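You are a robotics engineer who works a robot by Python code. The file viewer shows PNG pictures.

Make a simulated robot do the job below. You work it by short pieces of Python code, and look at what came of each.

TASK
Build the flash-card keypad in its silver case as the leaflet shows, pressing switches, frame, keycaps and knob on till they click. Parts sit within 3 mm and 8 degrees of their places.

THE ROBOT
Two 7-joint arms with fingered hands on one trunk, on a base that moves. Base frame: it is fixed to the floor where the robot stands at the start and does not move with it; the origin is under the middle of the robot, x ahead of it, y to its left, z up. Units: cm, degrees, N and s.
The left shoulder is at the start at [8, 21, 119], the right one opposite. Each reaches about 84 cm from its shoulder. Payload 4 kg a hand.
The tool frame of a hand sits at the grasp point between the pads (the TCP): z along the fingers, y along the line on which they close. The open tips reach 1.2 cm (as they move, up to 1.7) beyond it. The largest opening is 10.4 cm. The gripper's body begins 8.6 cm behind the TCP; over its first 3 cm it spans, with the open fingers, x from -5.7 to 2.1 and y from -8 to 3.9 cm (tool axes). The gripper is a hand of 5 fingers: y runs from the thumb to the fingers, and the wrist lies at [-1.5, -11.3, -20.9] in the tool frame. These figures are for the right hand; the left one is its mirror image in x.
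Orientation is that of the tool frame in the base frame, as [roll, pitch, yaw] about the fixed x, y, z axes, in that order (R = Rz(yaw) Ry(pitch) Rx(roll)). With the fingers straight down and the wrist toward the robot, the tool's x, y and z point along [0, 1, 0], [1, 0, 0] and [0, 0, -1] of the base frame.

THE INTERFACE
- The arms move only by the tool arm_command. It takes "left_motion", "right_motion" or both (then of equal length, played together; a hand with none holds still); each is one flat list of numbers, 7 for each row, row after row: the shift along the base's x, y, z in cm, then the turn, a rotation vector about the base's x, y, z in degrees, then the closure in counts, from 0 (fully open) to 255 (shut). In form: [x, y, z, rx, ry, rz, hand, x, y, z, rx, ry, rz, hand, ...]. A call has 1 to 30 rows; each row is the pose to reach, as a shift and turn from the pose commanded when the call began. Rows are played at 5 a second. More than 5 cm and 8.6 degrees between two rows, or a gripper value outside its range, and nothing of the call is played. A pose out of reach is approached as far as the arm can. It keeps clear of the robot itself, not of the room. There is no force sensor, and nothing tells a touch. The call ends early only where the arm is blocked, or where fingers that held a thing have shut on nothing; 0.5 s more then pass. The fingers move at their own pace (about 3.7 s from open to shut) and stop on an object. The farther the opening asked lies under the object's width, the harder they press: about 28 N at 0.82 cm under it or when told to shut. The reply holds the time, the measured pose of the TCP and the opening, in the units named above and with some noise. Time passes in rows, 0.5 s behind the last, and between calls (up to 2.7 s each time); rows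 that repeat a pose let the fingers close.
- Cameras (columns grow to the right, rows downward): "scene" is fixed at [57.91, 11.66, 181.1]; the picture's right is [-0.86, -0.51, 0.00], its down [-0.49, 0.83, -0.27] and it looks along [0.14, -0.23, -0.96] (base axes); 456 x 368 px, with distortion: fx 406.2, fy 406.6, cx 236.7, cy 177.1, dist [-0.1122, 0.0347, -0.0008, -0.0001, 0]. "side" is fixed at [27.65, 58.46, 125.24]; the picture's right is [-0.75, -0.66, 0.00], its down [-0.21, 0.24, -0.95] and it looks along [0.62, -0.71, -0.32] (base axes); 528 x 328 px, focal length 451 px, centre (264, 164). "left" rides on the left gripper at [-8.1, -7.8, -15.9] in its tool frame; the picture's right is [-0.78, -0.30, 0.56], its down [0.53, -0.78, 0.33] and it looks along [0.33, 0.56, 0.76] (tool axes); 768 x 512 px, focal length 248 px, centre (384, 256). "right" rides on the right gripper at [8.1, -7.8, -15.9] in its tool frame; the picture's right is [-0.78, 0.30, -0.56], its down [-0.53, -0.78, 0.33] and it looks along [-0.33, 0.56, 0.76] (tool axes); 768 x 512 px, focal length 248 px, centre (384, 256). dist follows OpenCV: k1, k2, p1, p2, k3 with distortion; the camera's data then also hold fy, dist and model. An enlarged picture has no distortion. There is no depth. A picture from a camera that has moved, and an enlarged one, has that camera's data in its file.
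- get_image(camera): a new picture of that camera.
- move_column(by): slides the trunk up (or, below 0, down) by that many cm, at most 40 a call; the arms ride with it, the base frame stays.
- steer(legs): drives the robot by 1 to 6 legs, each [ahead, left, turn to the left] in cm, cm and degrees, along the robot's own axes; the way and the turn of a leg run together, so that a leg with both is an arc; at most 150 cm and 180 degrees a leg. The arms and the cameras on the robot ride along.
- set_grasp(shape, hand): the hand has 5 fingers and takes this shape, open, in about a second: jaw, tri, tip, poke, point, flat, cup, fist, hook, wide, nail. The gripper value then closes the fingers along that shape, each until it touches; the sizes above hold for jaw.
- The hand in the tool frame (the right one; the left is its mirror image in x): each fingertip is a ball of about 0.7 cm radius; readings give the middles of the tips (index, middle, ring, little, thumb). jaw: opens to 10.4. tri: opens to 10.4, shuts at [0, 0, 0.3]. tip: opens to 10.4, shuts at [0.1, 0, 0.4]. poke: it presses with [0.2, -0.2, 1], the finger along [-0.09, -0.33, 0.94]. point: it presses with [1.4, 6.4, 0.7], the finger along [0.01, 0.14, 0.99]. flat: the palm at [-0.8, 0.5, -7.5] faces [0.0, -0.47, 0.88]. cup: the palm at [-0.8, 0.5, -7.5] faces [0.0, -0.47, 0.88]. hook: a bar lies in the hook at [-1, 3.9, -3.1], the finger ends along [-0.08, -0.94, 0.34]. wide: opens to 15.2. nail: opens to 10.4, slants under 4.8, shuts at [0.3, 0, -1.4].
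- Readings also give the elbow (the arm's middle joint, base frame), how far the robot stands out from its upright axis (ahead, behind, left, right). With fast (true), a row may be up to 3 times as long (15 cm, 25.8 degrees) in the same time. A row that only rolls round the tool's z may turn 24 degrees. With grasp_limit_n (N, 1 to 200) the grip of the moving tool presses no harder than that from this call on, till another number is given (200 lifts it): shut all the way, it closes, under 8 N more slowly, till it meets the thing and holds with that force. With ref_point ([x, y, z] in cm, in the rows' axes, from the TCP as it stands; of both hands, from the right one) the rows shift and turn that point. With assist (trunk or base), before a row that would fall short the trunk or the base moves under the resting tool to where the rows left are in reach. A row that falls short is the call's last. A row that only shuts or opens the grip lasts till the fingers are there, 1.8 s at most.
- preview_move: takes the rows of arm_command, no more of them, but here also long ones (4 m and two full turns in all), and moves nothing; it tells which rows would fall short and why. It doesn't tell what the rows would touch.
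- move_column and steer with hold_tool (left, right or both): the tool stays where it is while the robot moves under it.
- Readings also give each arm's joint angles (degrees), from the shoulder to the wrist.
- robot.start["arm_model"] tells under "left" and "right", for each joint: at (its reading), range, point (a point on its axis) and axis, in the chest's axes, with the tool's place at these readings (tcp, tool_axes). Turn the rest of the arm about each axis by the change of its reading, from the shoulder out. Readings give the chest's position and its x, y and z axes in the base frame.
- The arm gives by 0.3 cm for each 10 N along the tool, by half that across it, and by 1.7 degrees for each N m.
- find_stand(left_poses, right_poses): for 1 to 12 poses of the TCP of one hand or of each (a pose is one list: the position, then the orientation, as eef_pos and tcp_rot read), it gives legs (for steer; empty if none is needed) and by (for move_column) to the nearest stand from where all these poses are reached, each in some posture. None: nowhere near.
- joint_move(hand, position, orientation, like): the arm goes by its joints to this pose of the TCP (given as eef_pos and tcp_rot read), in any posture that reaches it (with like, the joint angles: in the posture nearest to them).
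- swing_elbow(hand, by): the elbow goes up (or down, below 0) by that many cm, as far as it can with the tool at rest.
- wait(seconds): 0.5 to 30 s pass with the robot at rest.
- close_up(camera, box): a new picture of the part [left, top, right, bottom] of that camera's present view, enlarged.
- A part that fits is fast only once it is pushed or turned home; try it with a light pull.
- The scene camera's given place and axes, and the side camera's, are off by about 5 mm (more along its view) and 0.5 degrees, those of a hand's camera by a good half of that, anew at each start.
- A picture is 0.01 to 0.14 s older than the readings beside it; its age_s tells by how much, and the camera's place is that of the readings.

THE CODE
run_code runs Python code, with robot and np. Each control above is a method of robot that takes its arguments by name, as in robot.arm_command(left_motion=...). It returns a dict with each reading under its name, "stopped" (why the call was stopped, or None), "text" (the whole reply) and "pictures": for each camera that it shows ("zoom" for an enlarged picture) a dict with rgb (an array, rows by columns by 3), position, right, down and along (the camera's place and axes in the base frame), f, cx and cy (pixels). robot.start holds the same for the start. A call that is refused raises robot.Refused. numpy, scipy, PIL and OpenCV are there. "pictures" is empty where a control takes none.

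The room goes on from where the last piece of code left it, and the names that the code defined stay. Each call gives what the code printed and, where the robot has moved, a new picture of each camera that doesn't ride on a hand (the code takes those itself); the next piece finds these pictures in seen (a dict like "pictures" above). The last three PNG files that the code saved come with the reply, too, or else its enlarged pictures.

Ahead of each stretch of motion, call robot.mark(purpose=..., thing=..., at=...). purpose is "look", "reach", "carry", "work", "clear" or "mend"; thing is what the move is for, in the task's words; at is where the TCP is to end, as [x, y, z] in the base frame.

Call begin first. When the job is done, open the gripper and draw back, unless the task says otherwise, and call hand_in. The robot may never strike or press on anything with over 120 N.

Request:
begin()

```text
The code runs in /workdir/runs/start0.
t: 0.0
left_eef_pos: [56.8, 23.37, 116.23]
left_tcp_rot: [-179.8, 0.1, 90.0]
left_finger_gap: 10.36
left_shape: jaw
left_fingertips: [[-0.62, 5.83, 0.35], [1.13, 5.87, 0.41], [2.79, 5.99, -0.01], [4.3, 5.76, -1.9], [-0.1, -5.87, 0.18]]
left_joint angles: [24.4, 77.7, -24.9, 84.9, 34.1, -115.5, 17.2]
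left_elbow: [33.81, 33.82, 110.78]
right_eef_pos: [50.41, -31.17, 116.57]
right_tcp_rot: [180.0, 0.1, 90.0]
right_finger_gap: 10.37
right_shape: jaw
right_fingertips: [[0.61, 5.77, 0.26], [-1.06, 5.97, 0.4], [-2.8, 5.95, -0.07], [-4.33, 5.7, -1.92], [0.05, -5.86, 0.28]]
right_joint angles: [46.3, 79.2, -30.5, 94.7, 54.4, -115.5, 18.8]
right_elbow: [27.35, -42.99, 111.5]
trunk travel left (down, up): [-56.5, 27.5]
robot x, y, heading: [0.26, 0.02, -0.2]
stands out: [64.4, 27.0, 40.6, 50.1]
chest position: [0.37, 0.01, 118.99]
chest axes: [[1.0, 0.0, -0.003], [0.0, 1.0, 0.0003], [0.003, -0.0003, 1.0]]
at 0 s; pictures: scene, side
```

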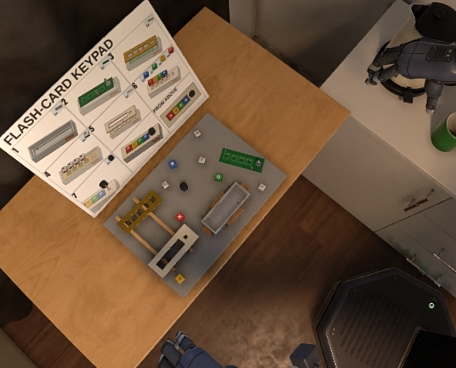

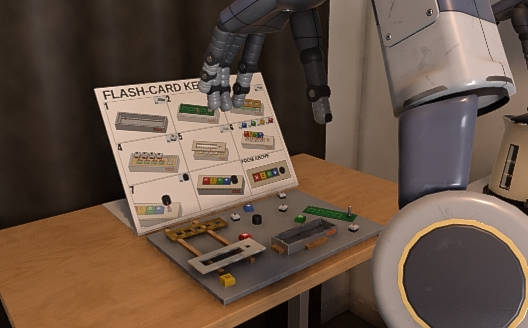

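```python
from PIL import Image
import cv2
def save(p,name):
    Image.fromarray(p['rgb'] if isinstance(p,dict) else p).save(name)
print(robot.start.keys())
r=robot.close_up(camera='scene',box=[0,0,220,220]); z=r['pictures']['zoom']; print(z['rgb'].shape,{k:v for k,v in z.items() if k!='rgb'}); save(z,'a.png')
r=robot.close_up(camera='side',box=[90,65,310,235]); z=r['pictures']['zoom']; save(z,'b.png')
r=robot.close_up(camera='scene',box=[95,105,295,305]); z=r['pictures']['zoom']; save(z,'c.png')
print(r['text'])
print(robot.start['arm_model'])
```

```text
dict_keys(['stopped', 'text', 't', 'left_eef_pos', 'left_tcp_rot', 'left_finger_gap', 'left_shape', 'left_fingertips', 'left_joint angles', 'left_elbow', 'right_eef_pos', 'right_tcp_rot', 'right_finger_gap', 'right_shape', 'right_fingertips', 'right_joint angles', 'right_elbow', 'trunk travel left (down, up)', 'robot x, y, heading', 'stands out', 'chest position', 'chest axes', 'pictures', 'arm_model'])
(373, 456, 3) {'position': array([ 57.91,  11.66, 181.1 ]), 'right': array([-0.8608, -0.509 ,  0.    ]), 'down': array([-0.4905,  0.8294, -0.2673]), 'along': array([ 0.1361, -0.2301, -0.9636]), 'f': 653.9, 'cx': 406.0, 'cy': 300.5, 'age_s': 0.067}
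1.82 times; it has an f, cx and cy of its own
{'left': {'at': [24.44, 77.71, -24.93, 84.93, 34.09, -115.54, 17.22], 'range': [[-107.0, 107.0], [-66.0, 124.0], [-147.0, 147.0], [2.0, 147.0], [-164.0, 164.0], [-115.0, 115.0], [-172.0, 172.0]], 'point': [[7.62, 21.04, 7.03], [7.64, 21.04, 0.03], [15.65, 24.68, -1.87], [33.65, 33.77, -8.06], [36.02, 30.35, 0.82], [44.68, 24.91, 18.47], [48.92, 24.91, 12.9]], 'axis': [[-0.003, 0.0003, 1.0], [0.4137, -0.9104, 0.0016], [-0.8902, -0.4042, 0.2103], [0.2947, -0.8628, -0.4107], [-0.4248, 0.2667, -0.8651], [-0.2357, -0.9553, -0.1787], [-0.6056, 0.0005, 0.7958]], 'slides': [False, False, False, False, False, False, False], 'tcp': [56.13, 23.4, -2.4], 'tool_axes': [[0.0001, 1.0, -0.0006], [1.0, -0.0001, 0.0047], [0.0047, -0.0006, -1.0]]}, 'right': {'at': [46.31, 79.19, -30.54, 94.69, 54.41, -115.47, 18.85], 'range': [[-107.0, 107.0], [-66.0, 124.0], [-147.0, 147.0], [2.0, 147.0], [-164.0, 164.0], [-115.0, 115.0], [-172.0, 172.0]], 'point': [[7.62, -20.96, 7.04], [7.64, -20.96, 0.04], [13.75, -27.35, -1.63], [27.06, -42.74, -7.21], [29.65, -38.56, 1.27], [38.21, -32.61, 18.81], [42.45, -32.61, 13.24]], 'axis': [[0.003, -0.0003, -1.0], [-0.7231, -0.6907, -0.0019], [0.679, -0.7104, -0.1853], [-0.5585, -0.6636, 0.4977], [0.4194, 0.2918, 0.8596], [0.2571, -0.9463, 0.1959], [0.6057, -0.0001, -0.7957]], 'slides': [False, False, False, False, False, False, False], 'tcp': [49.66, -31.11, -2.06], 'tool_axes': [[0.0, 1.0, -0.0002], [1.0, 0.0, 0.0049], [0.0049, -0.0002, -1.0]]}}
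at 0 s; pictures: a.png, b.png, c.png
```

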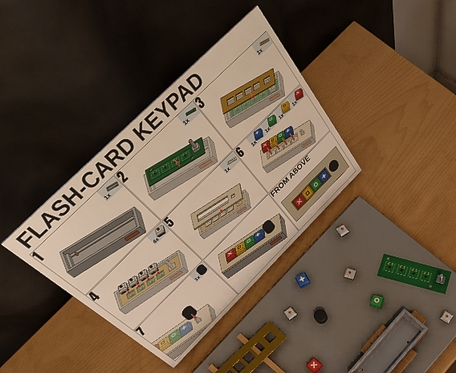

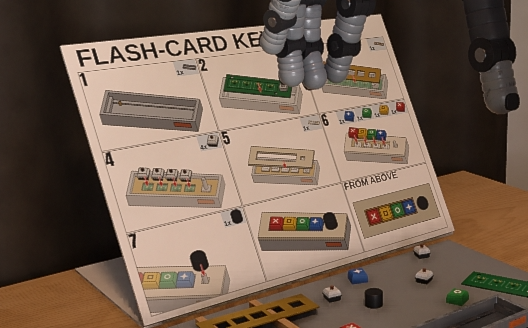

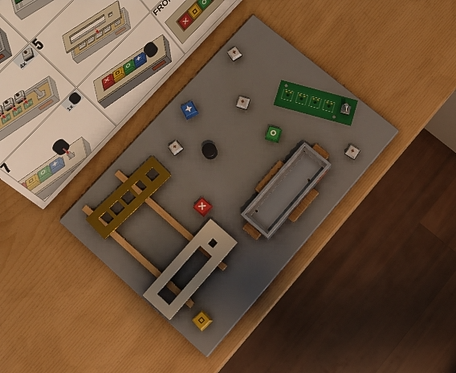

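```python
def zoom(cam,box):
    return robot.close_up(camera=cam,box=[float(b) for b in box])['pictures']['zoom']
def zc(cam,u,v,w,asp=None):
    if asp is None: asp={'scene':368/456,'side':328/528}.get(cam,512/768)
    return zoom(cam,[u-w/2,v-w*asp/2,u+w/2,v+w*asp/2])
def grid(ims,n):
    ims=[i['rgb'] if isinstance(i,dict) else i for i in ims]
    h=max(i.shape[0] for i in ims); w=max(i.shape[1] for i in ims)
    m=(len(ims)+n-1)//n
    o=np.zeros((m*h,n*w,3),np.uint8)
    for k,i in enumerate(ims):
        o[k//n*h:k//n*h+i.shape[0],k%n*w:k%n*w+i.shape[1]]=i
    return o
ps=[(140,117),(197,110),(245,103),(152,158),(208,146),(257,137),(160,205),(220,182),(268,172)]
Z=[zc('side',u,v,80) for u,v in ps]
save(grid(Z[:4],2),'a.png');save(grid(Z[4:8],2),'b.png')
ps=[(50,140),(97,92),(142,50),(80,165),(122,120),(163,75),(100,195),(142,145),(180,105)]
Z2=[zc('scene',u,v,72) for u,v in ps]
save(grid(Z2,3),'c.png')
```

```text
at 0 s; pictures: a.png, b.png, c.png
```

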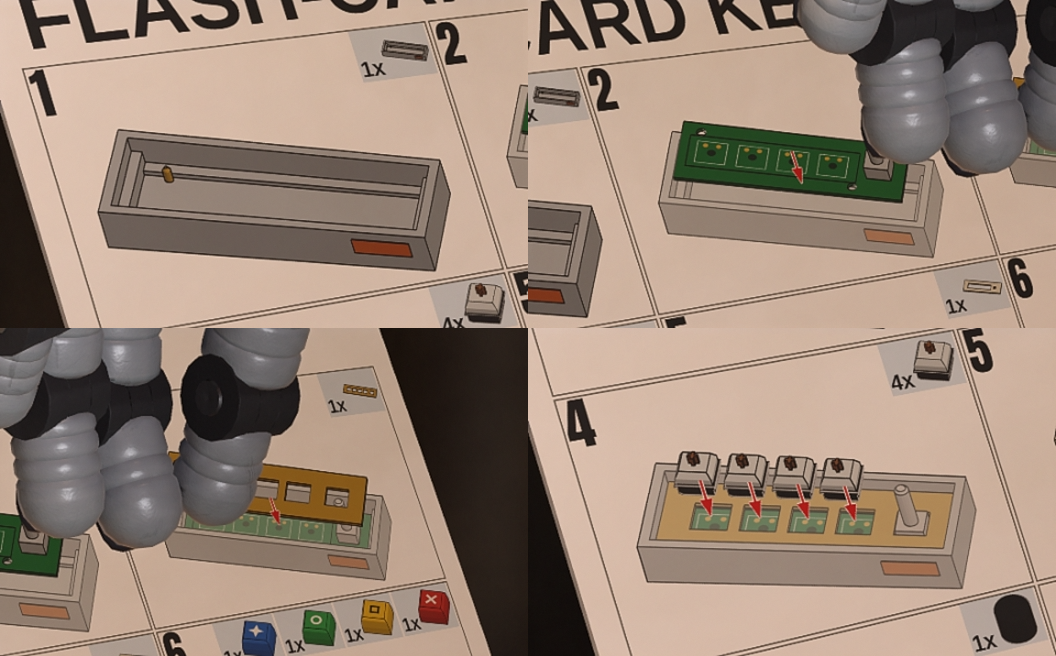

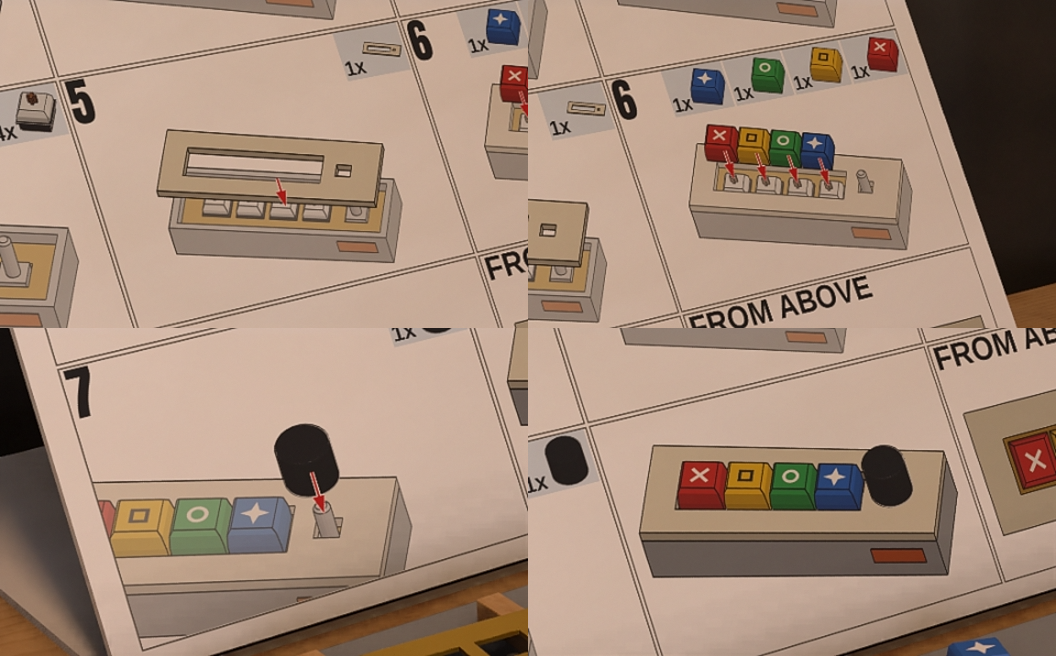

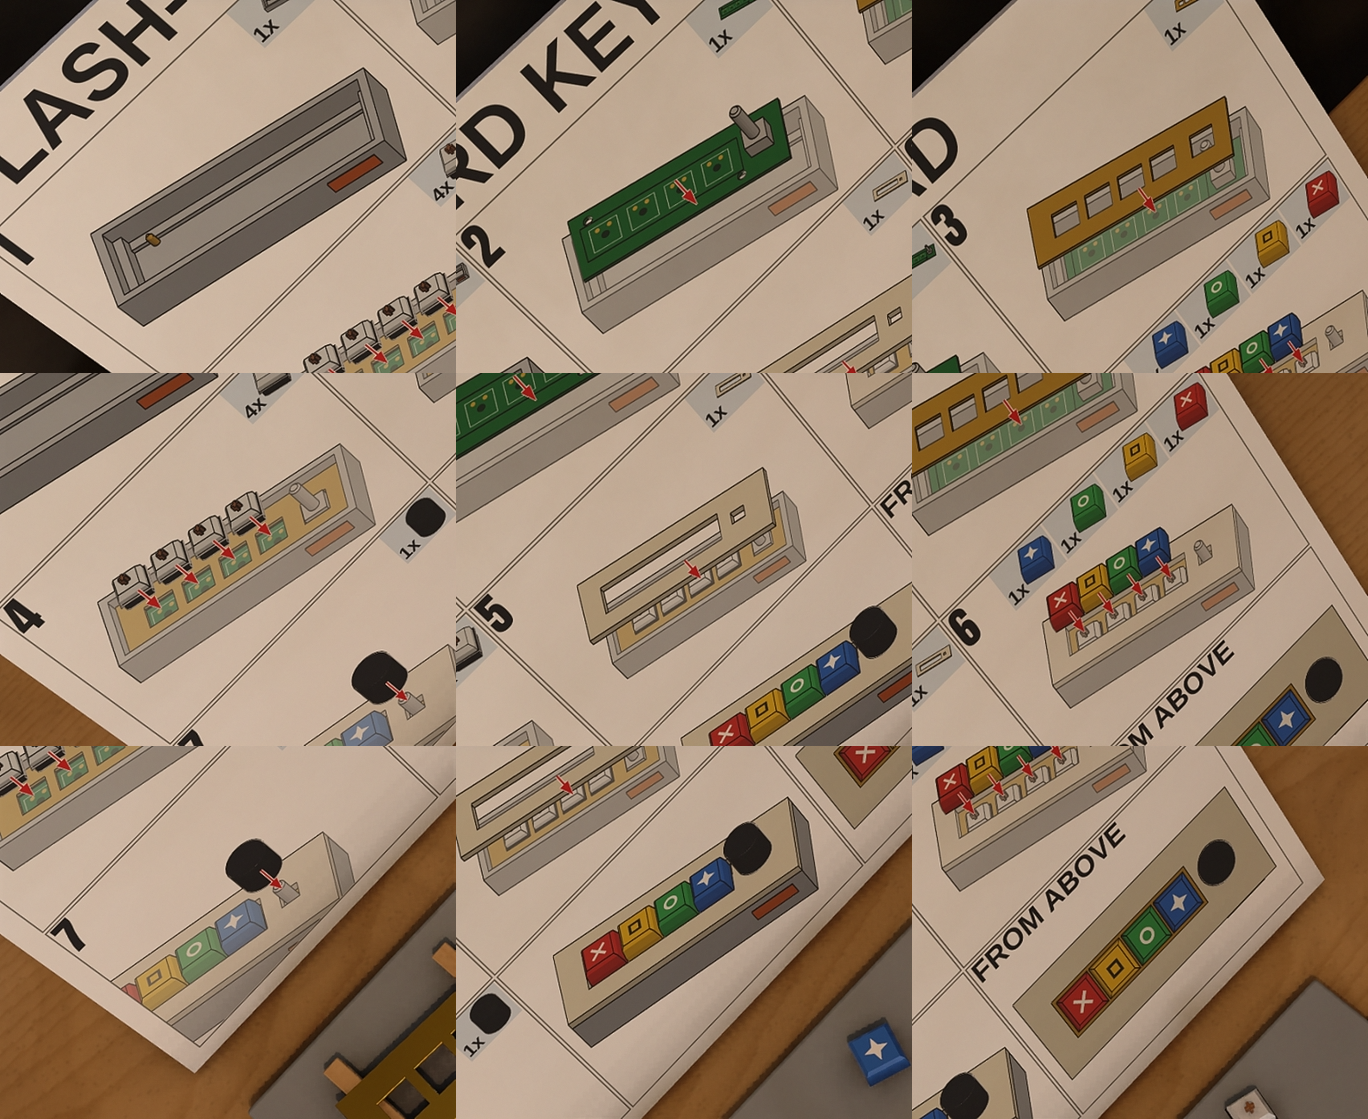

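```python
ps=[(226,208),(240,165),(185,170),(140,215),(175,255),(200,145)]
S0=[zc('scene',u,v,74) for u,v in ps]
save(grid(S0,3),'a.png')
ps=[(305,237),(330,213),(255,212),(197,230),(228,262),(285,205)]
D0=[zc('side',u,v,86) for u,v in ps]
save(grid(D0,2),'b.png')
L=robot.get_image(camera='left')['pictures']['left'];R=robot.get_image(camera='right')['pictures']['right']
save(grid([L,R],1),'c.png')
for p in (L,R,S0[0],D0[0]): print({k:v for k,v in p.items() if k!='rgb'},p['rgb'].shape)
```

```text
{'position': array([ 48.98,  15.29, 132.21]), 'right': array([-0.2981, -0.7751, -0.5572]), 'down': array([-0.7775,  0.5357, -0.3294]), 'along': array([ 0.5537,  0.335 , -0.7623]), 'f': 247.7, 'cx': 384.0, 'cy': 256.0, 'age_s': 0.052} (512, 768, 3)
{'position': array([ 42.58, -23.17, 132.6 ]), 'right': array([ 0.2967, -0.7764,  0.5561]), 'down': array([-0.7765, -0.5351, -0.3327]), 'along': array([ 0.5558, -0.333 , -0.7616]), 'f': 247.7, 'cx': 384.0, 'cy': 256.0, 'age_s': 0.041} (512, 768, 3)
{'position': array([ 57.91,  11.66, 181.1 ]), 'right': array([-0.8608, -0.509 ,  0.    ]), 'down': array([-0.4905,  0.8294, -0.2673]), 'along': array([ 0.1361, -0.2301, -0.9636]), 'f': 2494.3, 'cx': 293.9, 'cy': -4.2, 'age_s': 0.067} (373, 456, 3)
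{'position': array([ 27.65,  58.46, 125.24]), 'right': array([-0.7536, -0.6574,  0.    ]), 'down': array([-0.2099,  0.2406, -0.9477]), 'along': array([ 0.623 , -0.7141, -0.3192]), 'f': 2766.4, 'cx': 12.3, 'cy': -284.2, 'age_s': 0.085} (328, 528, 3)
at 0 s; pictures: a.png, b.png, c.png
```

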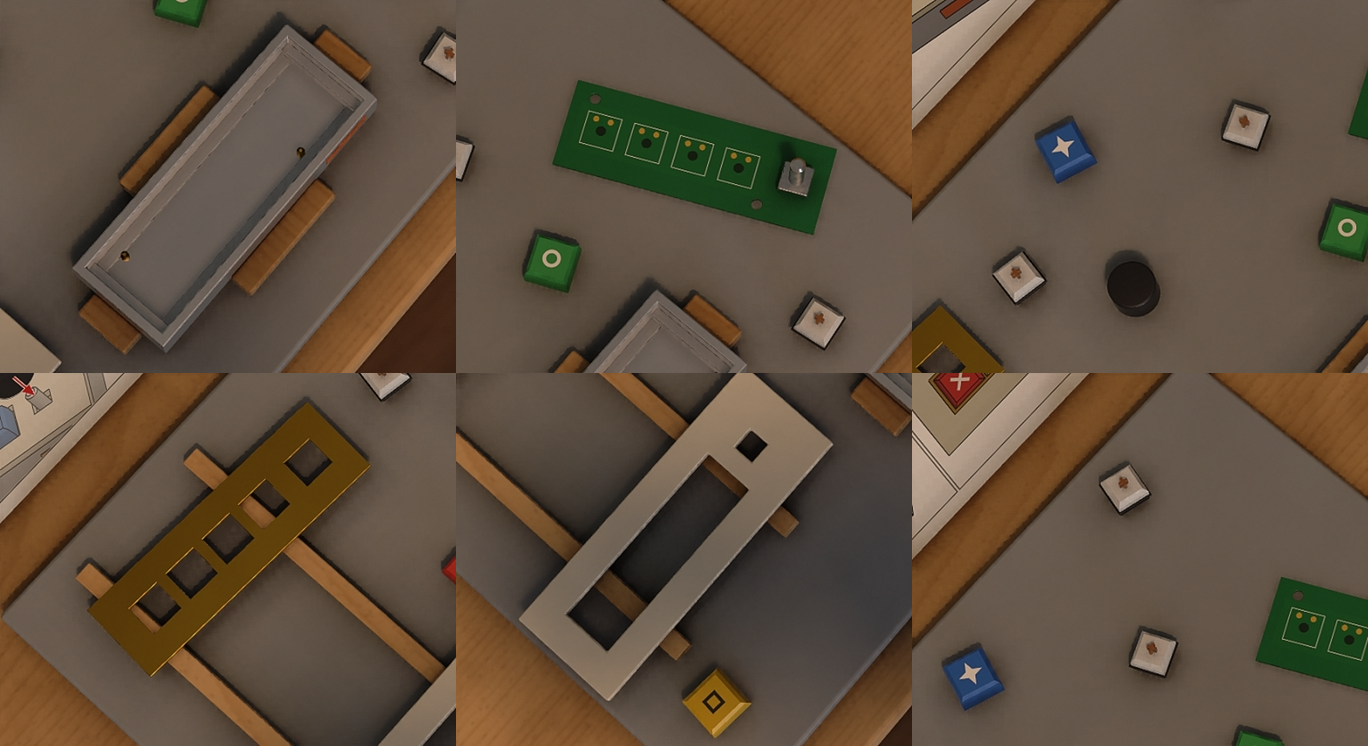

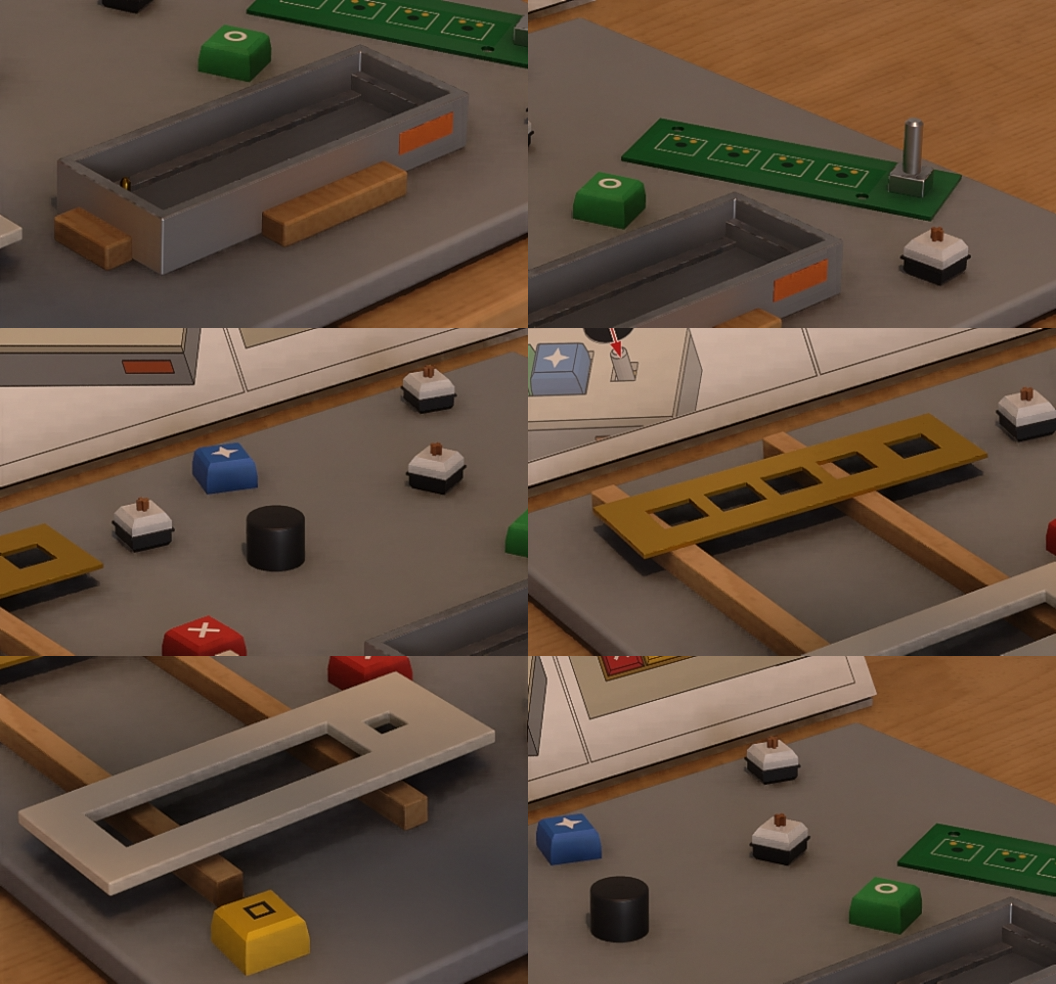

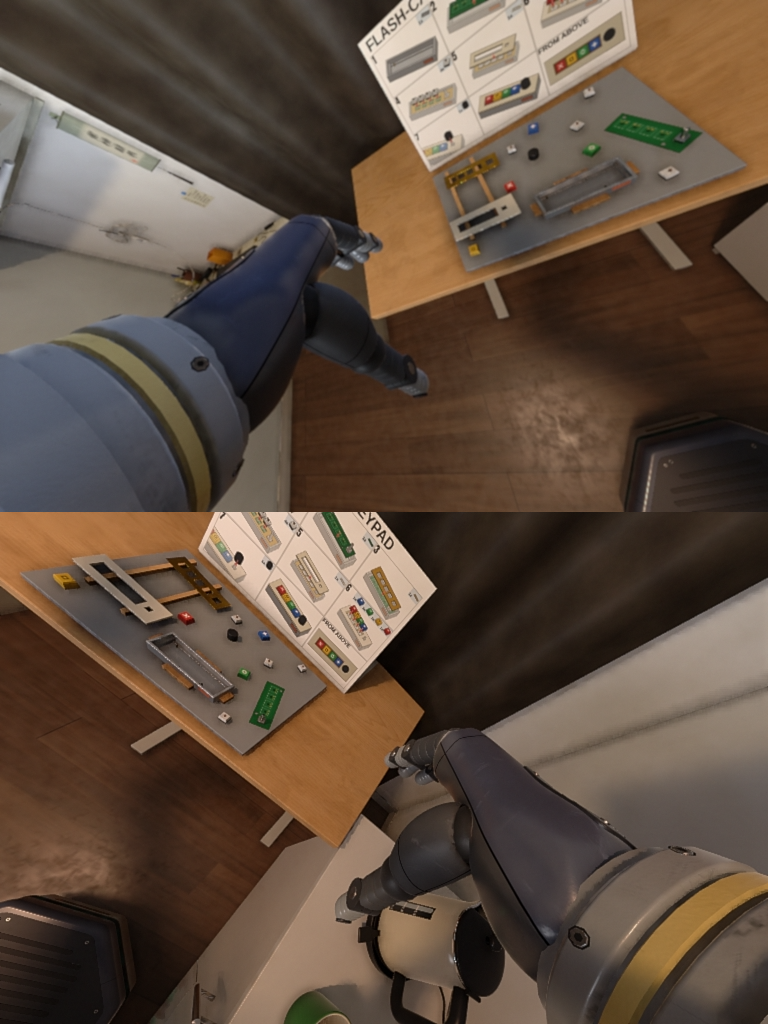

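```python
from scipy.spatial.transform import Rotation as Rot
from scipy.optimize import least_squares
def camR(p):
    M=np.array([p['right'],p['down'],p['along']],float)
    U,S,Vt=np.linalg.svd(M); return U@Vt
def proj(p,X):
    X=np.asarray(X,float); q=(X-p['position'])@camR(p).T
    return np.stack([p['f']*q[...,0]/q[...,2]+p['cx'],p['f']*q[...,1]/q[...,2]+p['cy']],-1)
def ray(p,uv):
    uv=np.asarray(uv,float)
    d=np.stack([(uv[...,0]-p['cx'])/p['f'],(uv[...,1]-p['cy'])/p['f'],np.ones(uv.shape[:-1])],-1)@camR(p)
    return d/np.linalg.norm(d,axis=-1,keepdims=True)
def onz(p,uv,z):
    d=ray(p,uv); t=(z-p['position'][2])/d[...,2]
    return p['position']+d*t[...,None]
def tri(obs):
    A=np.zeros((3,3));b=np.zeros(3)
    for p,uv in obs:
        d=ray(p,uv);M=np.eye(3)-np.outer(d,d);A+=M;b+=M@p['position']
    X=np.linalg.solve(A,b)
    return X,[float(np.linalg.norm(np.cross(X-p['position'],ray(p,uv)))) for p,uv in obs]
SZ={'scene':(456,368),'side':(528,328),'left':(768,512),'right':(768,512)}
def mosaic(cam,box,zm=6):
    W,H=SZ[cam]; w,h=W/zm,H/zm
    l,t,r,b=box
    nx=max(1,int(np.ceil((r-l-w)/(w*0.85)))+1); ny=max(1,int(np.ceil((b-t-h)/(h*0.85)))+1)
    tiles=[]
    for y in (np.linspace(t,b-h,ny) if ny>1 else [(t+b-h)/2]):
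        for x in (np.linspace(l,r-w,nx) if nx>1 else [(l+r-w)/2]):
            x=min(max(x,0),W-w);y=min(max(y,0),H-h)
            tiles.append(zoom(cam,[x,y,x+w,y+h]))
    F=np.median([p['f'] for p in tiles])
    x0=min(-p['cx']/p['f'] for p in tiles);x1=max((p['rgb'].shape[1]-p['cx'])/p['f'] for p in tiles)
    y0=min(-p['cy']/p['f'] for p in tiles);y1=max((p['rgb'].shape[0]-p['cy'])/p['f'] for p in tiles)
    Wm,Hm=int((x1-x0)*F),int((y1-y0)*F);cx,cy=-x0*F,-y0*F
    acc=np.zeros((Hm,Wm,3),np.float32);wt=np.zeros((Hm,Wm),np.float32)
    for p in tiles:
        s=F/p['f'];M=np.array([[s,0,cx-0.5-s*(p['cx']-0.5)],[0,s,cy-0.5-s*(p['cy']-0.5)]])
        hh,ww=p['rgb'].shape[:2]
        m=np.minimum.outer(np.minimum(np.arange(hh),np.arange(hh)[::-1]),np.minimum(np.arange(ww),np.arange(ww)[::-1])).astype(np.float32)
        mm=cv2.warpAffine(m,M,(Wm,Hm));acc+=cv2.warpAffine(p['rgb'].astype(np.float32),M,(Wm,Hm),flags=cv2.INTER_CUBIC,borderMode=cv2.BORDER_REPLICATE)*mm[...,None];wt+=mm
    o={k:np.mean([p[k] for p in tiles],0) for k in('position','right','down','along')}
    o.update(rgb=np.clip(acc/np.maximum(wt,1e-6)[...,None],0,255).astype(np.uint8),f=F,cx=cx,cy=cy,cam=cam)
    return o
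M0={'scene':mosaic('scene',[98,108,292,302]),'side':mosaic('side',[140,180,390,310]),'left':mosaic('left',[425,60,750,275]),'right':mosaic('right',[15,30,330,245])}
for k,p in M0.items(): print(k,p['rgb'].shape,p['f'],p['cx'],p['cy'],p['position'])
save(M0['scene'],'a.png');save(M0['left'],'b.png');save(M0['right'],'c.png')
```

```text
scene (1181, 1175, 3) 2410.6499999999996 842.8436498124147 420.11285684210515 [ 57.91  11.66 181.1 ]
side (779, 1499, 3) 2701.9 743.7 -95.9 [ 27.65  58.46 125.24]
left (1290, 1950, 3) 1486.2 -245.69838383838382 1176.1 [ 48.98  15.29 132.21]
right (1290, 1890, 3) 1486.2 2214.3879595959597 1356.1 [ 42.58 -23.17 132.6 ]
at 0 s; pictures: a.png, b.png, c.png
```

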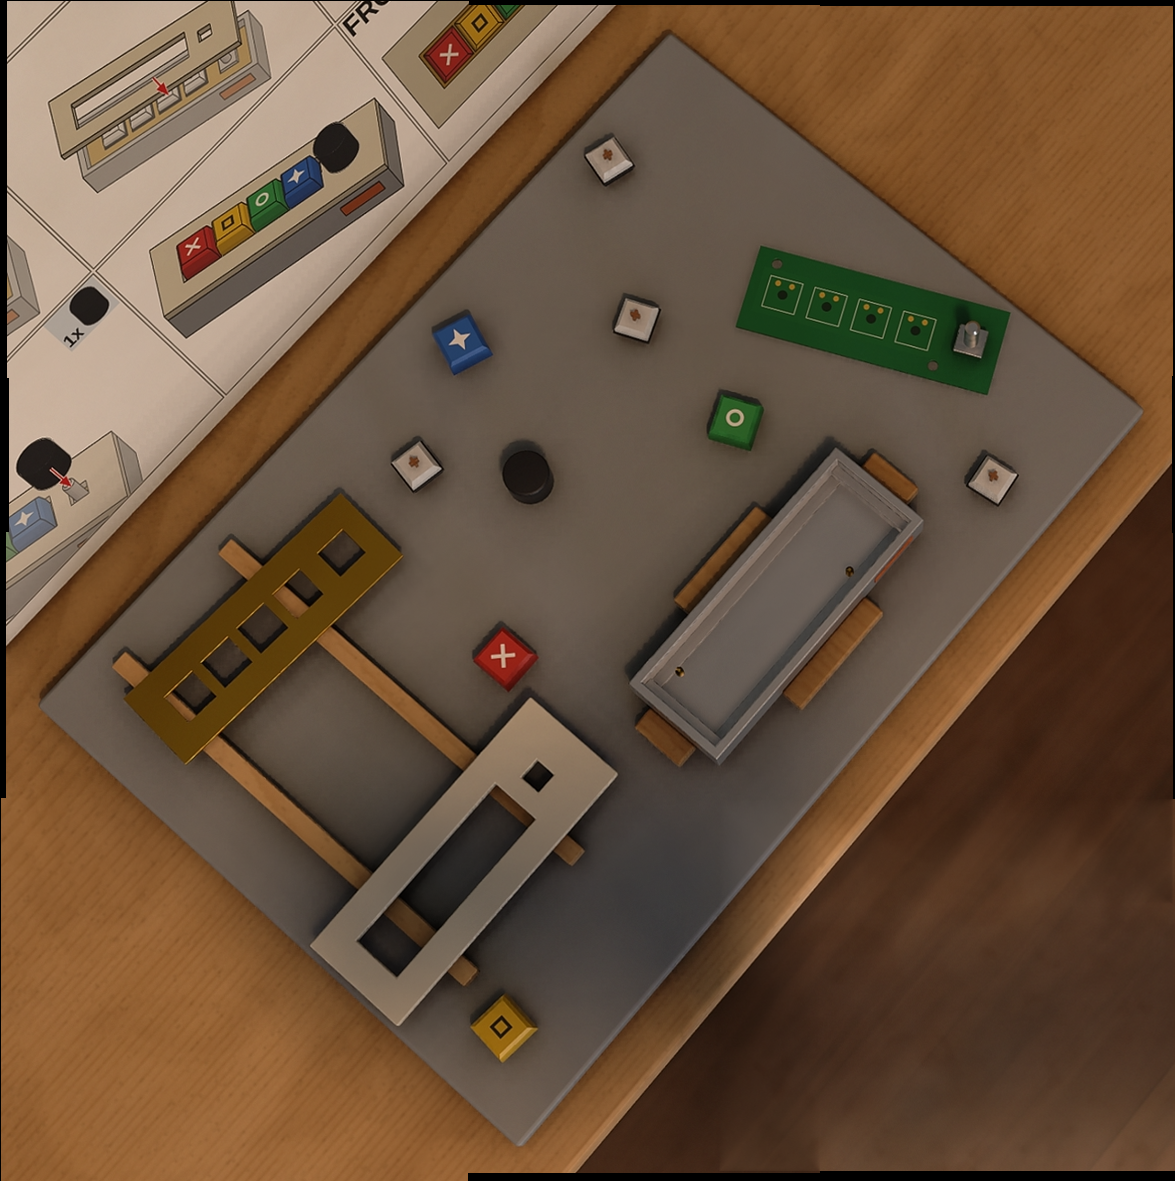

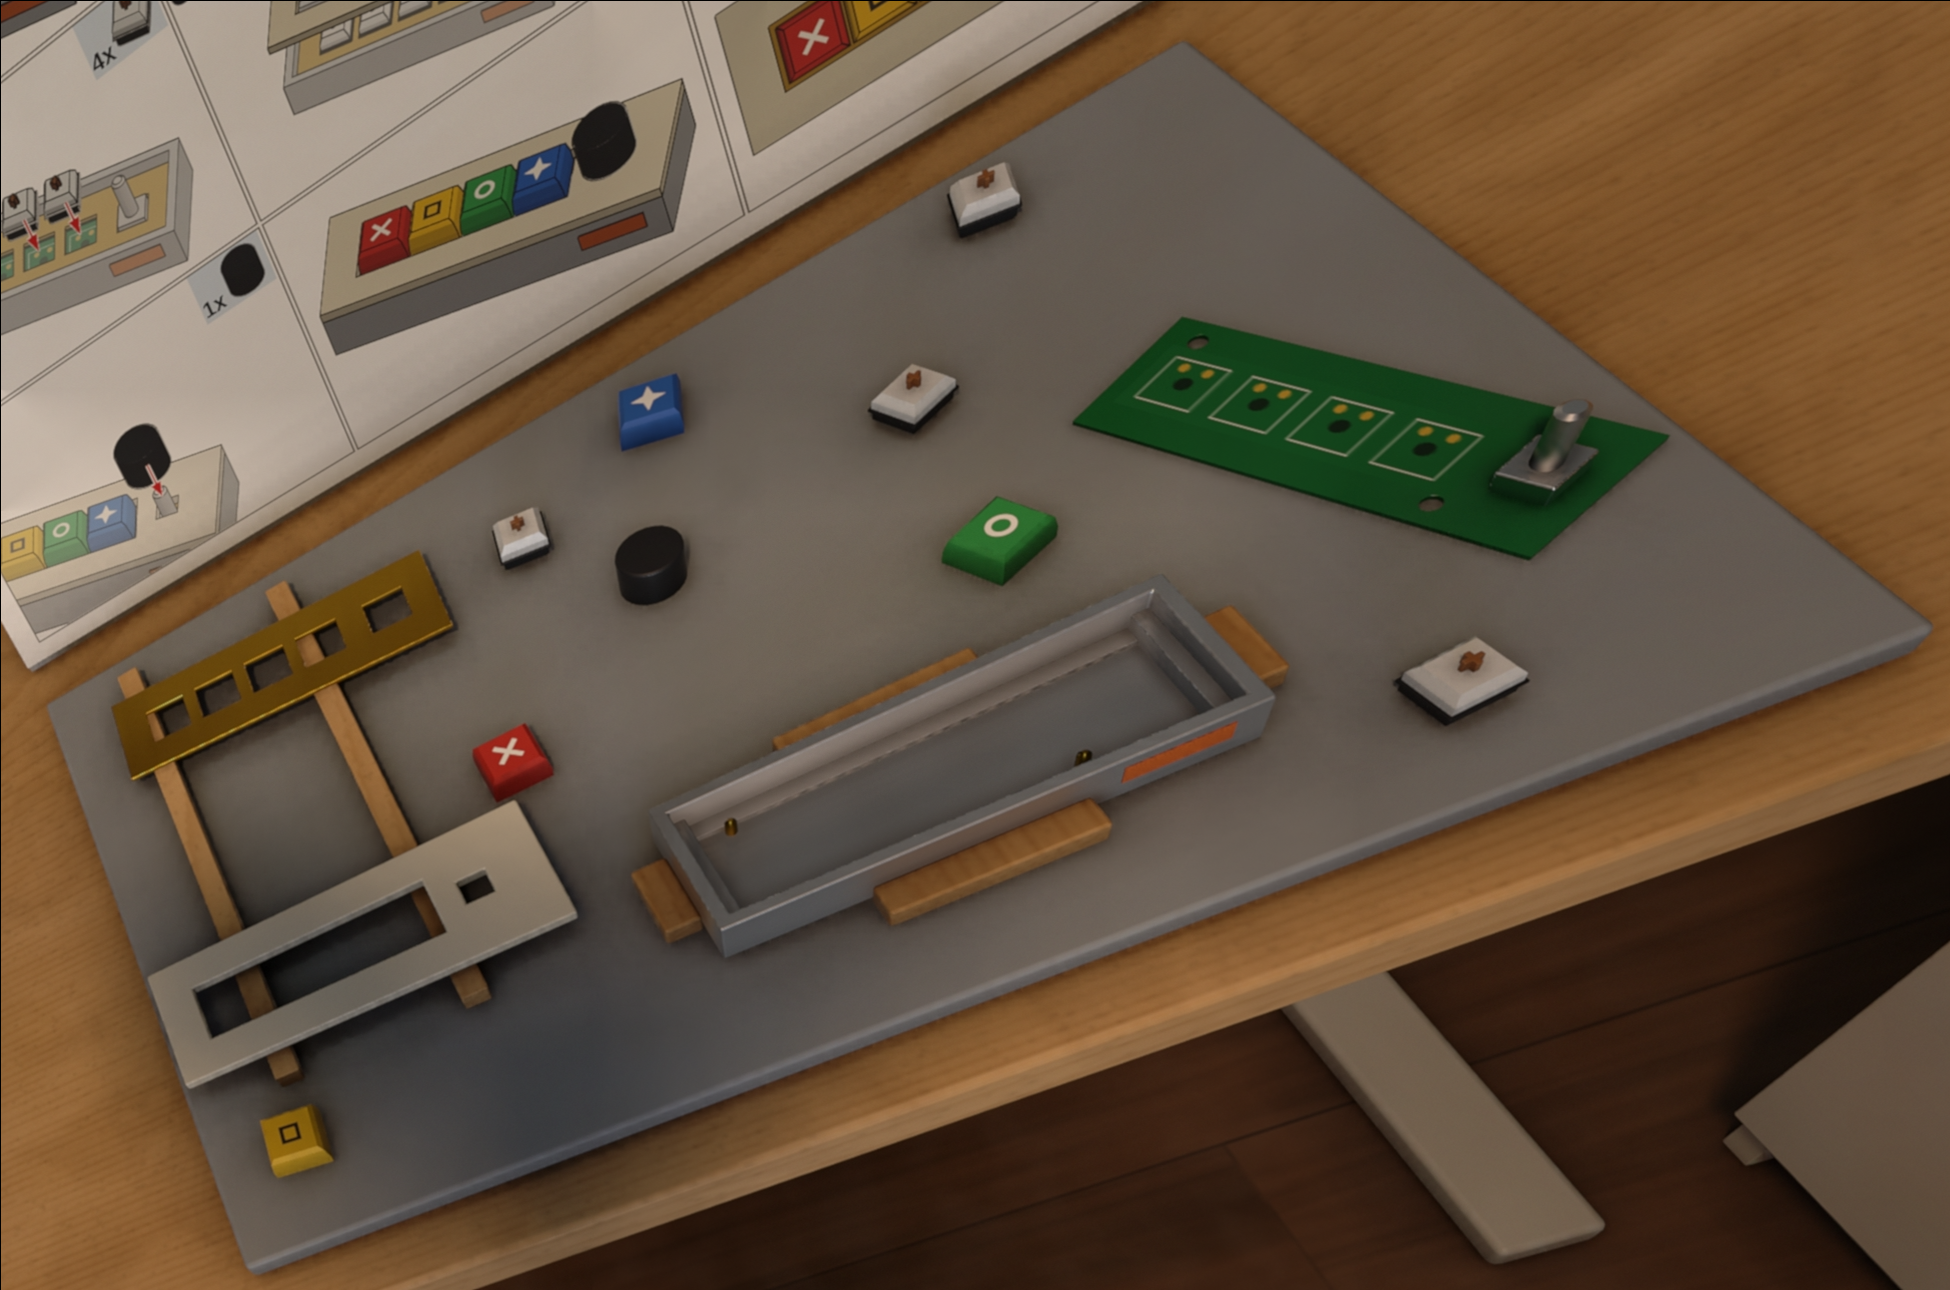

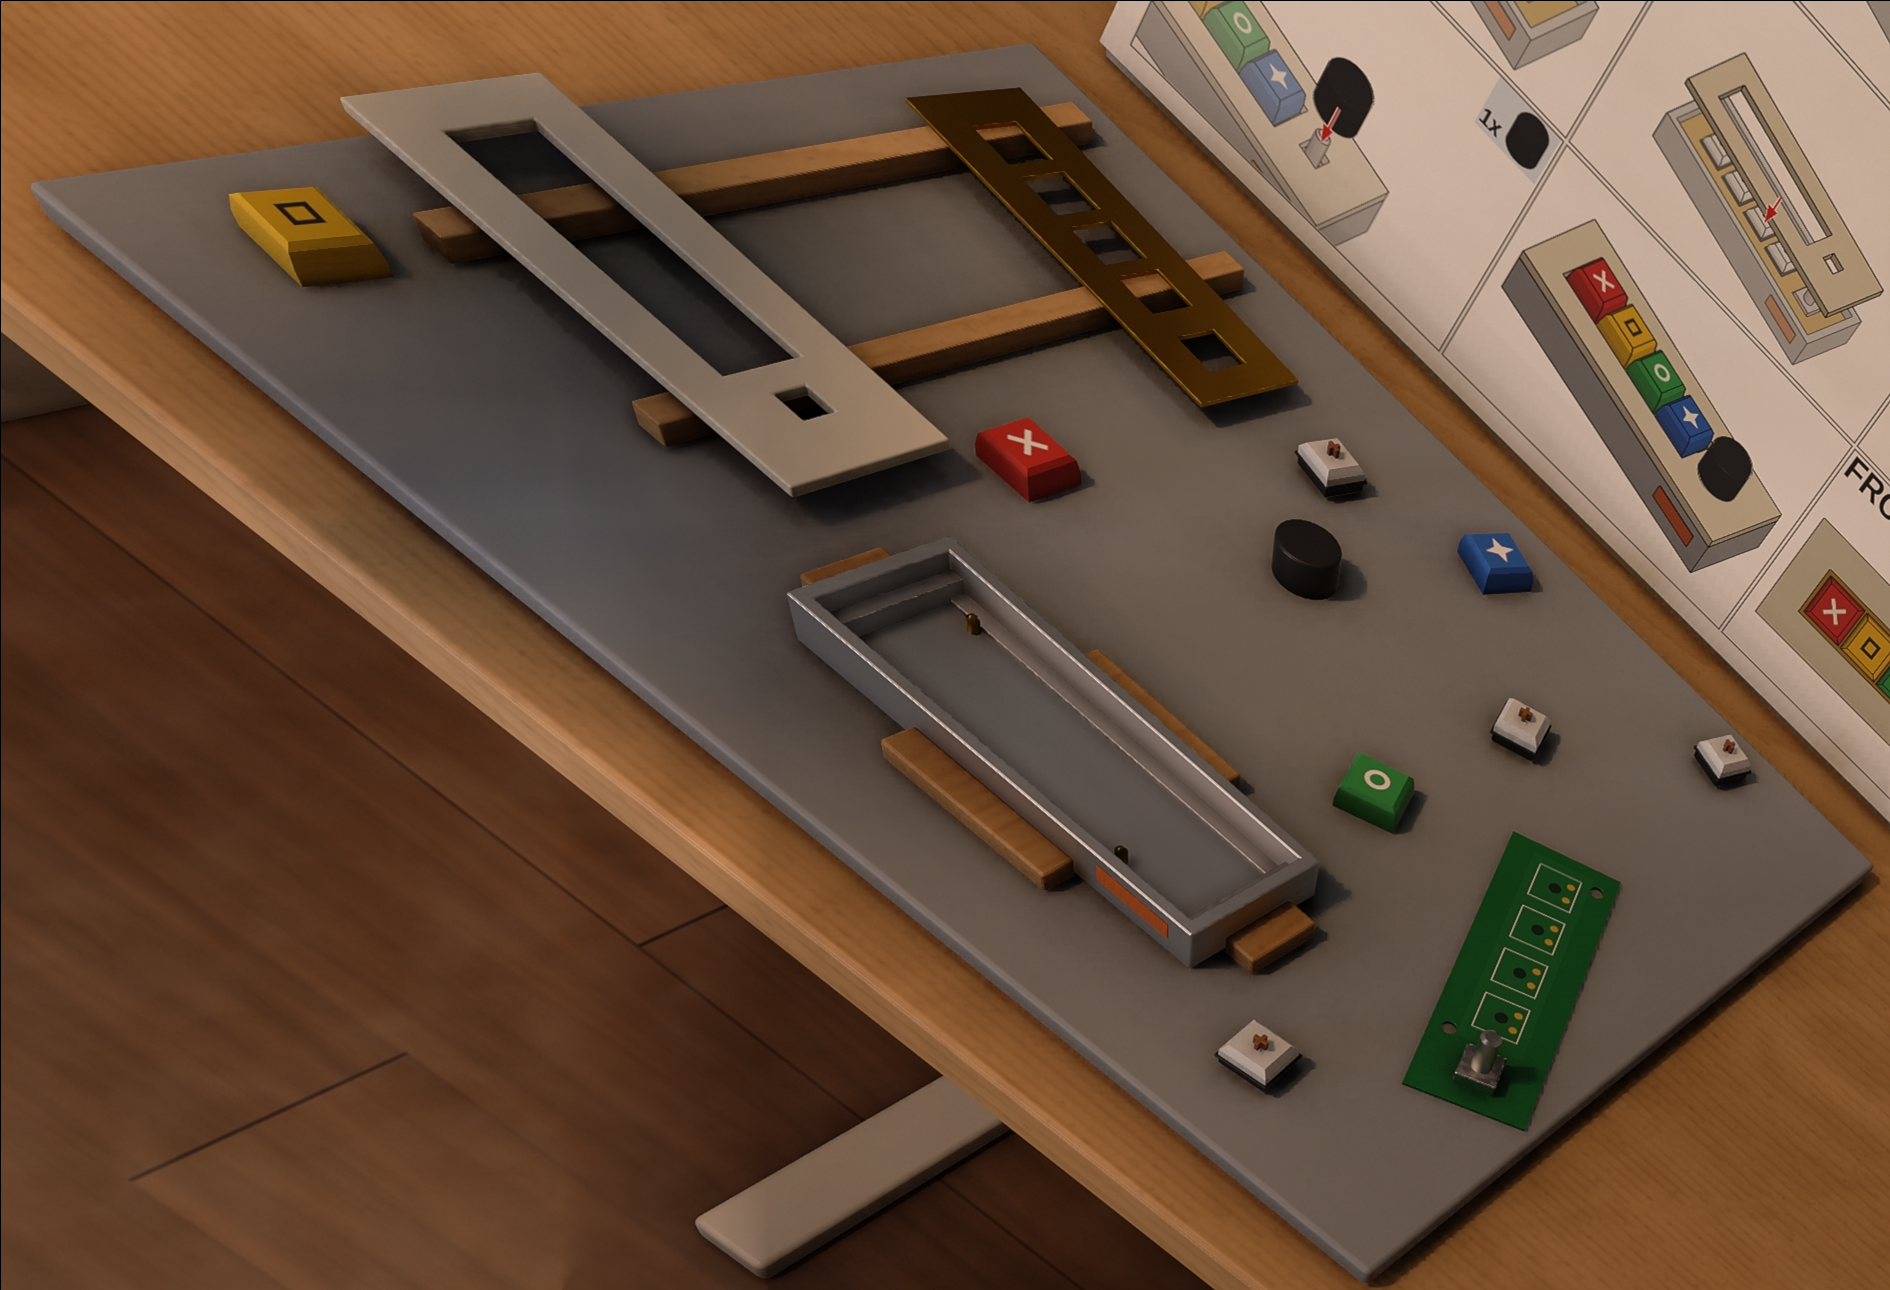

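```python
save(M0['side'],'a.png')
```

```text
at 0 s; pictures: a.png
```

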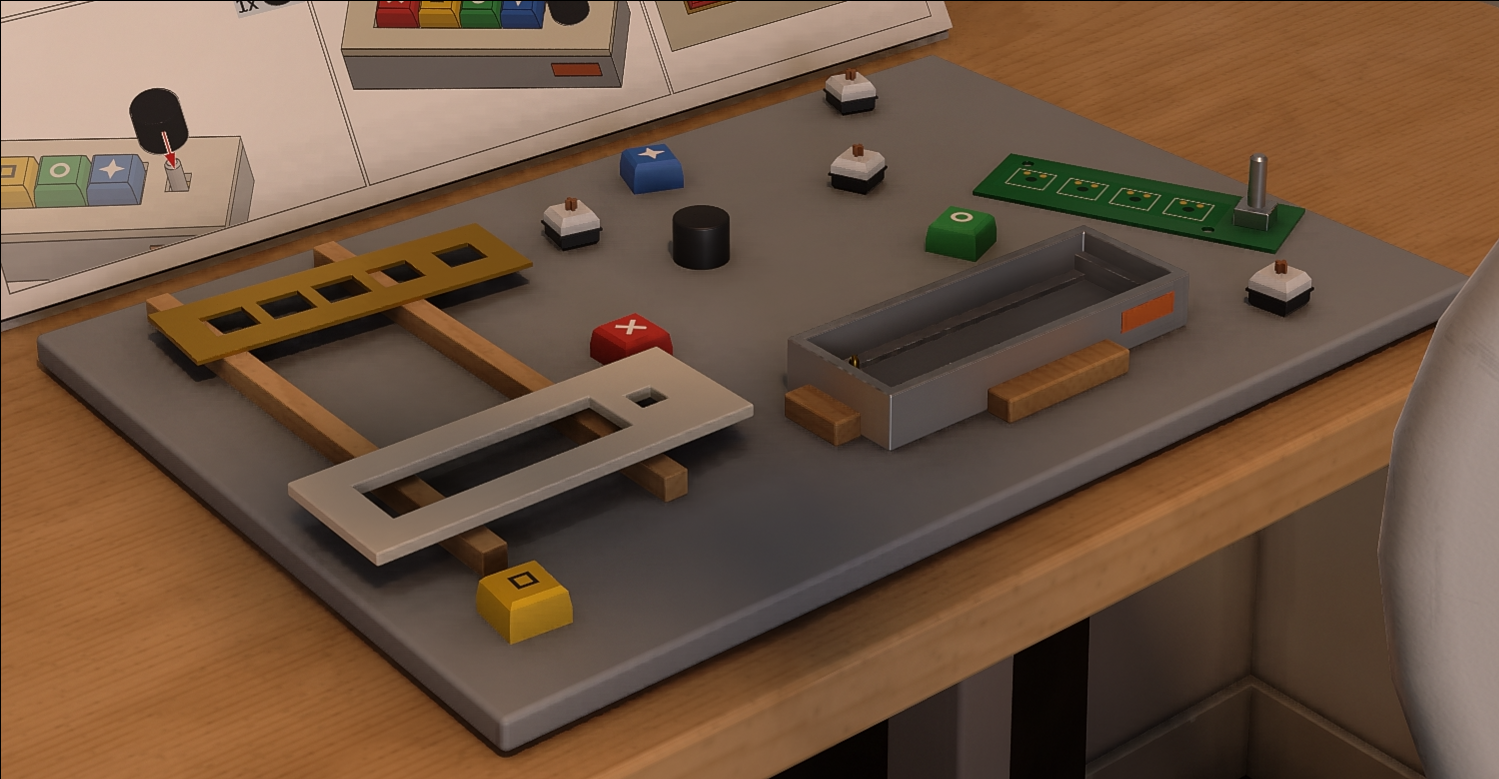

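```python
OB={
'pad1':[(782.5,295),(1031,179),(1183,384),(1555,888)],
'pad2':[(826.5,307),(1083,188.5),(1259,404),(1537.5,930)],
'pad3':[(871,318.5),(1135,199),(1339,426),(1520,973)],
'pad4':[(915.5,331),(1188.5,209),(1425,449),(1501,1018)],
'hA':[(777,264),(1028,163),(1198,342),(1597,893)],
'hB':[(933,366),(1208,229),(1432,503),(1449,1028)],
'c1':[(761,246),(1011,154),(1183,317),(1620,882)],
'c2':[(1010,312),(1305,209),(1669,436),(1527,1130)],
'c3':[(987,394),(1276,249),(1531,557),(1403,1083)],
'c4':[(736,326),(974,190),(1073,422),(1514,832)],
'shaft':[(972,327),(1258.5,157),(1573,411),(1491,1039)],
'green':[(735,418),(961.5,217),(1001,525.5),(1377,780)],
'blue':[(459.5,339),(651,153),(648,398),(1499.5,550)],
'red':[(503,656),(631,327),(508,752),(1027.5,442)],
'yellow':[(501,1027),(523,580),(290,1133),(300,213)],
'f1':[(530,697),(657,347),(516,800),(949,440)],
'f2':[(618,773),(753,405),(577,913),(793,489)],
'f3':[(398,1024),(379,556),(190,1084),(341,98)],
'f4':[(311,944),(289,486),(149,978),(541,73)],
'p1':[(340,492),(474,223),(420,551),(1298,380)],
'p2':[(403,553),(532,262),(453,626),(1203,404)],
'p3':[(187,762),(198,361),(133,778),(906,98)],
'p4':[(124,699),(149,316),(112,705),(1021,88)],
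'k1':[(836,448),(1084,226),(1161,575),(1318,864)],
'k2':[(923,519),(1188,271),(1274,697),(1191,936)],
'k3':[(718,759),(891,395),(725,931),(788,594)],
'k4':[(631,683),(788,340),(651,814),(950,537)],
'sA':[(607.5,154.5),(851,72),(986,176),(1730,744)],
'sB':[(635,314),(857.5,147),(914,377),(1526,712)],
'sC':[(414,461),(571,200),(517,521),(1335,446)],
'sD':[(992.5,474.5),(1281,263),(1472,659),(1261,1041)],
'm1':[(669,33),(934,55),(1184,41),(1871,864)],
'm2':[(1142,409),None,(1931,626),(1367,1274)],
'm3':[(520,1141),(505,722),(252,1265),(32,184)],
'm4':[(39,703),(38,337),(47,707),(1031,43)],
'pinA':[(679,670),(854,355),(731,821),(972,616)],
'pinB':[(849.5,570),None,(1085,753),(1121,848)],
}
CN=['scene','side','left','right']
def adj(p,d):
    q=dict(p); Rm=camR(p)@Rot.from_rotvec(np.radians(d[3:6])).as_matrix().T
    q['right'],q['down'],q['along']=Rm; q['position']=p['position']+d[:3]; return q
names=list(OB)
X0=np.array([tri([(M0[c],uv) for c,uv in zip(CN,OB[n]) if uv])[0] for n in names])
def res(v):
    d=v[:24].reshape(4,6);X=v[24:].reshape(-1,3);o=[]
    for i,c in enumerate(CN):
        q=adj(M0[c],d[i]);P=proj(q,X)
        for j,n in enumerate(names):
            if OB[n][i]: o+=list((P[j]-OB[n][i])/1.0)
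        s=(0.5,0.5) if i<2 else (0.3,0.3)
        o+=list(d[i,:3]/s[0]*1.7)+list(d[i,3:]/s[1]*1.7)
    for grp in (['m1','m2','m3','m4'],['green','blue','red','yellow'],['sA','sB','sC','sD'],['k1','k2','k3','k4'],['f1','f2','f3','f4'],['p1','p2','p3','p4']):
        z=np.array([X[names.index(n),2] for n in grp]);o+=list((z-z.mean())/0.03)
    return np.array(o)
s=least_squares(res,np.r_[np.zeros(24),X0.ravel()],loss='soft_l1')
DD=s.x[:24].reshape(4,6);PX=dict(zip(names,s.x[24:].reshape(-1,3)))
np.set_printoptions(precision=2,suppress=True,linewidth=160)
print(DD,np.sqrt(np.mean(s.fun**2)))
MC={c:adj(M0[c],DD[i]) for i,c in enumerate(CN)}
for n in names: print(n,PX[n],[round(float(np.linalg.norm(proj(MC[c],PX[n])-uv)),1) for c,uv in zip(CN,OB[n]) if uv])
```

```text
[[ 0.32  0.1   0.08  0.37 -0.31 -0.49]
 [-0.24  0.05 -0.18 -0.14 -0.48 -0.26]
 [-0.25 -0.31  0.5   0.07  0.01 -0.16]
 [ 0.21  0.13 -0.22 -0.08  0.01  0.25]] 0.6304230410344581
pad1 [ 76.82 -13.79  86.28] [0.4, 0.5, 0.3, 0.5]
pad2 [ 74.96 -14.26  86.29] [0.4, 0.4, 0.4, 0.1]
pad3 [ 73.13 -14.73  86.27] [0.4, 0.5, 0.2, 0.4]
pad4 [ 71.27 -15.19  86.29] [0.4, 0.5, 0.4, 0.2]
hA [ 77.7  -14.85  86.27] [0.4, 0.0, 0.0, 0.3]
hB [ 69.9  -14.25  86.28] [0.5, 0.4, 0.4, 0.1]
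c1 [ 78.67 -15.19  86.27] [0.0, 1.0, 0.6, 0.8]
c2 [ 68.3  -17.87  86.21] [0.3, 0.1, 0.5, 1.1]
c3 [ 67.38 -14.31  86.26] [0.3, 0.9, 0.4, 0.4]
c4 [ 77.79 -11.67  86.26] [0.1, 1.2, 1.0, 0.8]
shaft [ 69.01 -15.76  88.63] [1.2, 0.5, 0.5, 0.4]
green [75.65 -8.08 87.18] [0.3, 0.2, 0.4, 0.1]
blue [87.11 -5.32 87.18] [0.1, 0.1, 0.2, 0.2]
red [78.58  4.84 87.18] [0.5, 0.5, 0.5, 0.3]
yellow [71.09 16.87 87.18] [1.2, 0.6, 1.0, 0.6]
f1 [76.72  5.69 87.46] [0.9, 0.5, 0.5, 0.3]
f2 [72.24  6.5  87.44] [1.1, 0.6, 1.0, 0.9]
f3 [74.45 18.74 87.46] [0.5, 1.0, 1.4, 0.9]
f4 [78.95 17.95 87.44] [0.3, 1.1, 0.8, 0.8]
p1 [87.83  2.51 87.02] [0.7, 1.2, 1.6, 0.4]
p2 [84.27  3.37 87.03] [1.0, 0.7, 2.3, 0.1]
p3 [87.08 14.6  87.04] [0.7, 0.4, 0.5, 0.6]
p4 [90.65 13.71 87.03] [1.7, 0.5, 1.5, 0.3]
k1 [71.36 -8.88 87.85] [0.4, 0.2, 0.7, 1.6]
k2 [66.92 -8.06 87.88] [0.6, 2.0, 0.4, 1.0]
k3 [69.09  4.13 87.88] [0.7, 1.2, 1.1, 0.4]
k4 [73.56  3.35 87.85] [1.2, 0.8, 2.0, 1.2]
sA [ 85.98 -15.11  87.57] [0.5, 0.9, 0.2, 1.0]
sB [81.35 -9.72 87.57] [0.2, 0.6, 0.3, 0.3]
sC [85.83 -0.01 87.58] [0.6, 0.3, 0.4, 0.7]
sD [ 65.4  -11.11  87.57] [1.0, 0.3, 0.2, 0.6]
m1 [ 86.98 -21.58  86.04] [1.7, 0.7, 0.5, 1.6]
m2 [ 61.58 -16.96  86.03] [0.6, 0.9, 2.3]
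m3 [68.34 20.22 86.03] [1.9, 1.2, 1.8, 0.7]
m4 [93.77 15.66 86.02] [1.5, 0.3, 1.7, 0.7]
pinA [72.28  1.85 87.15] [0.4, 0.9, 0.3, 0.9]
pinB [68.5  -4.98 87.12] [0.3, 0.1, 0.1]
at 0 s; pictures: none, as the robot has not moved
```

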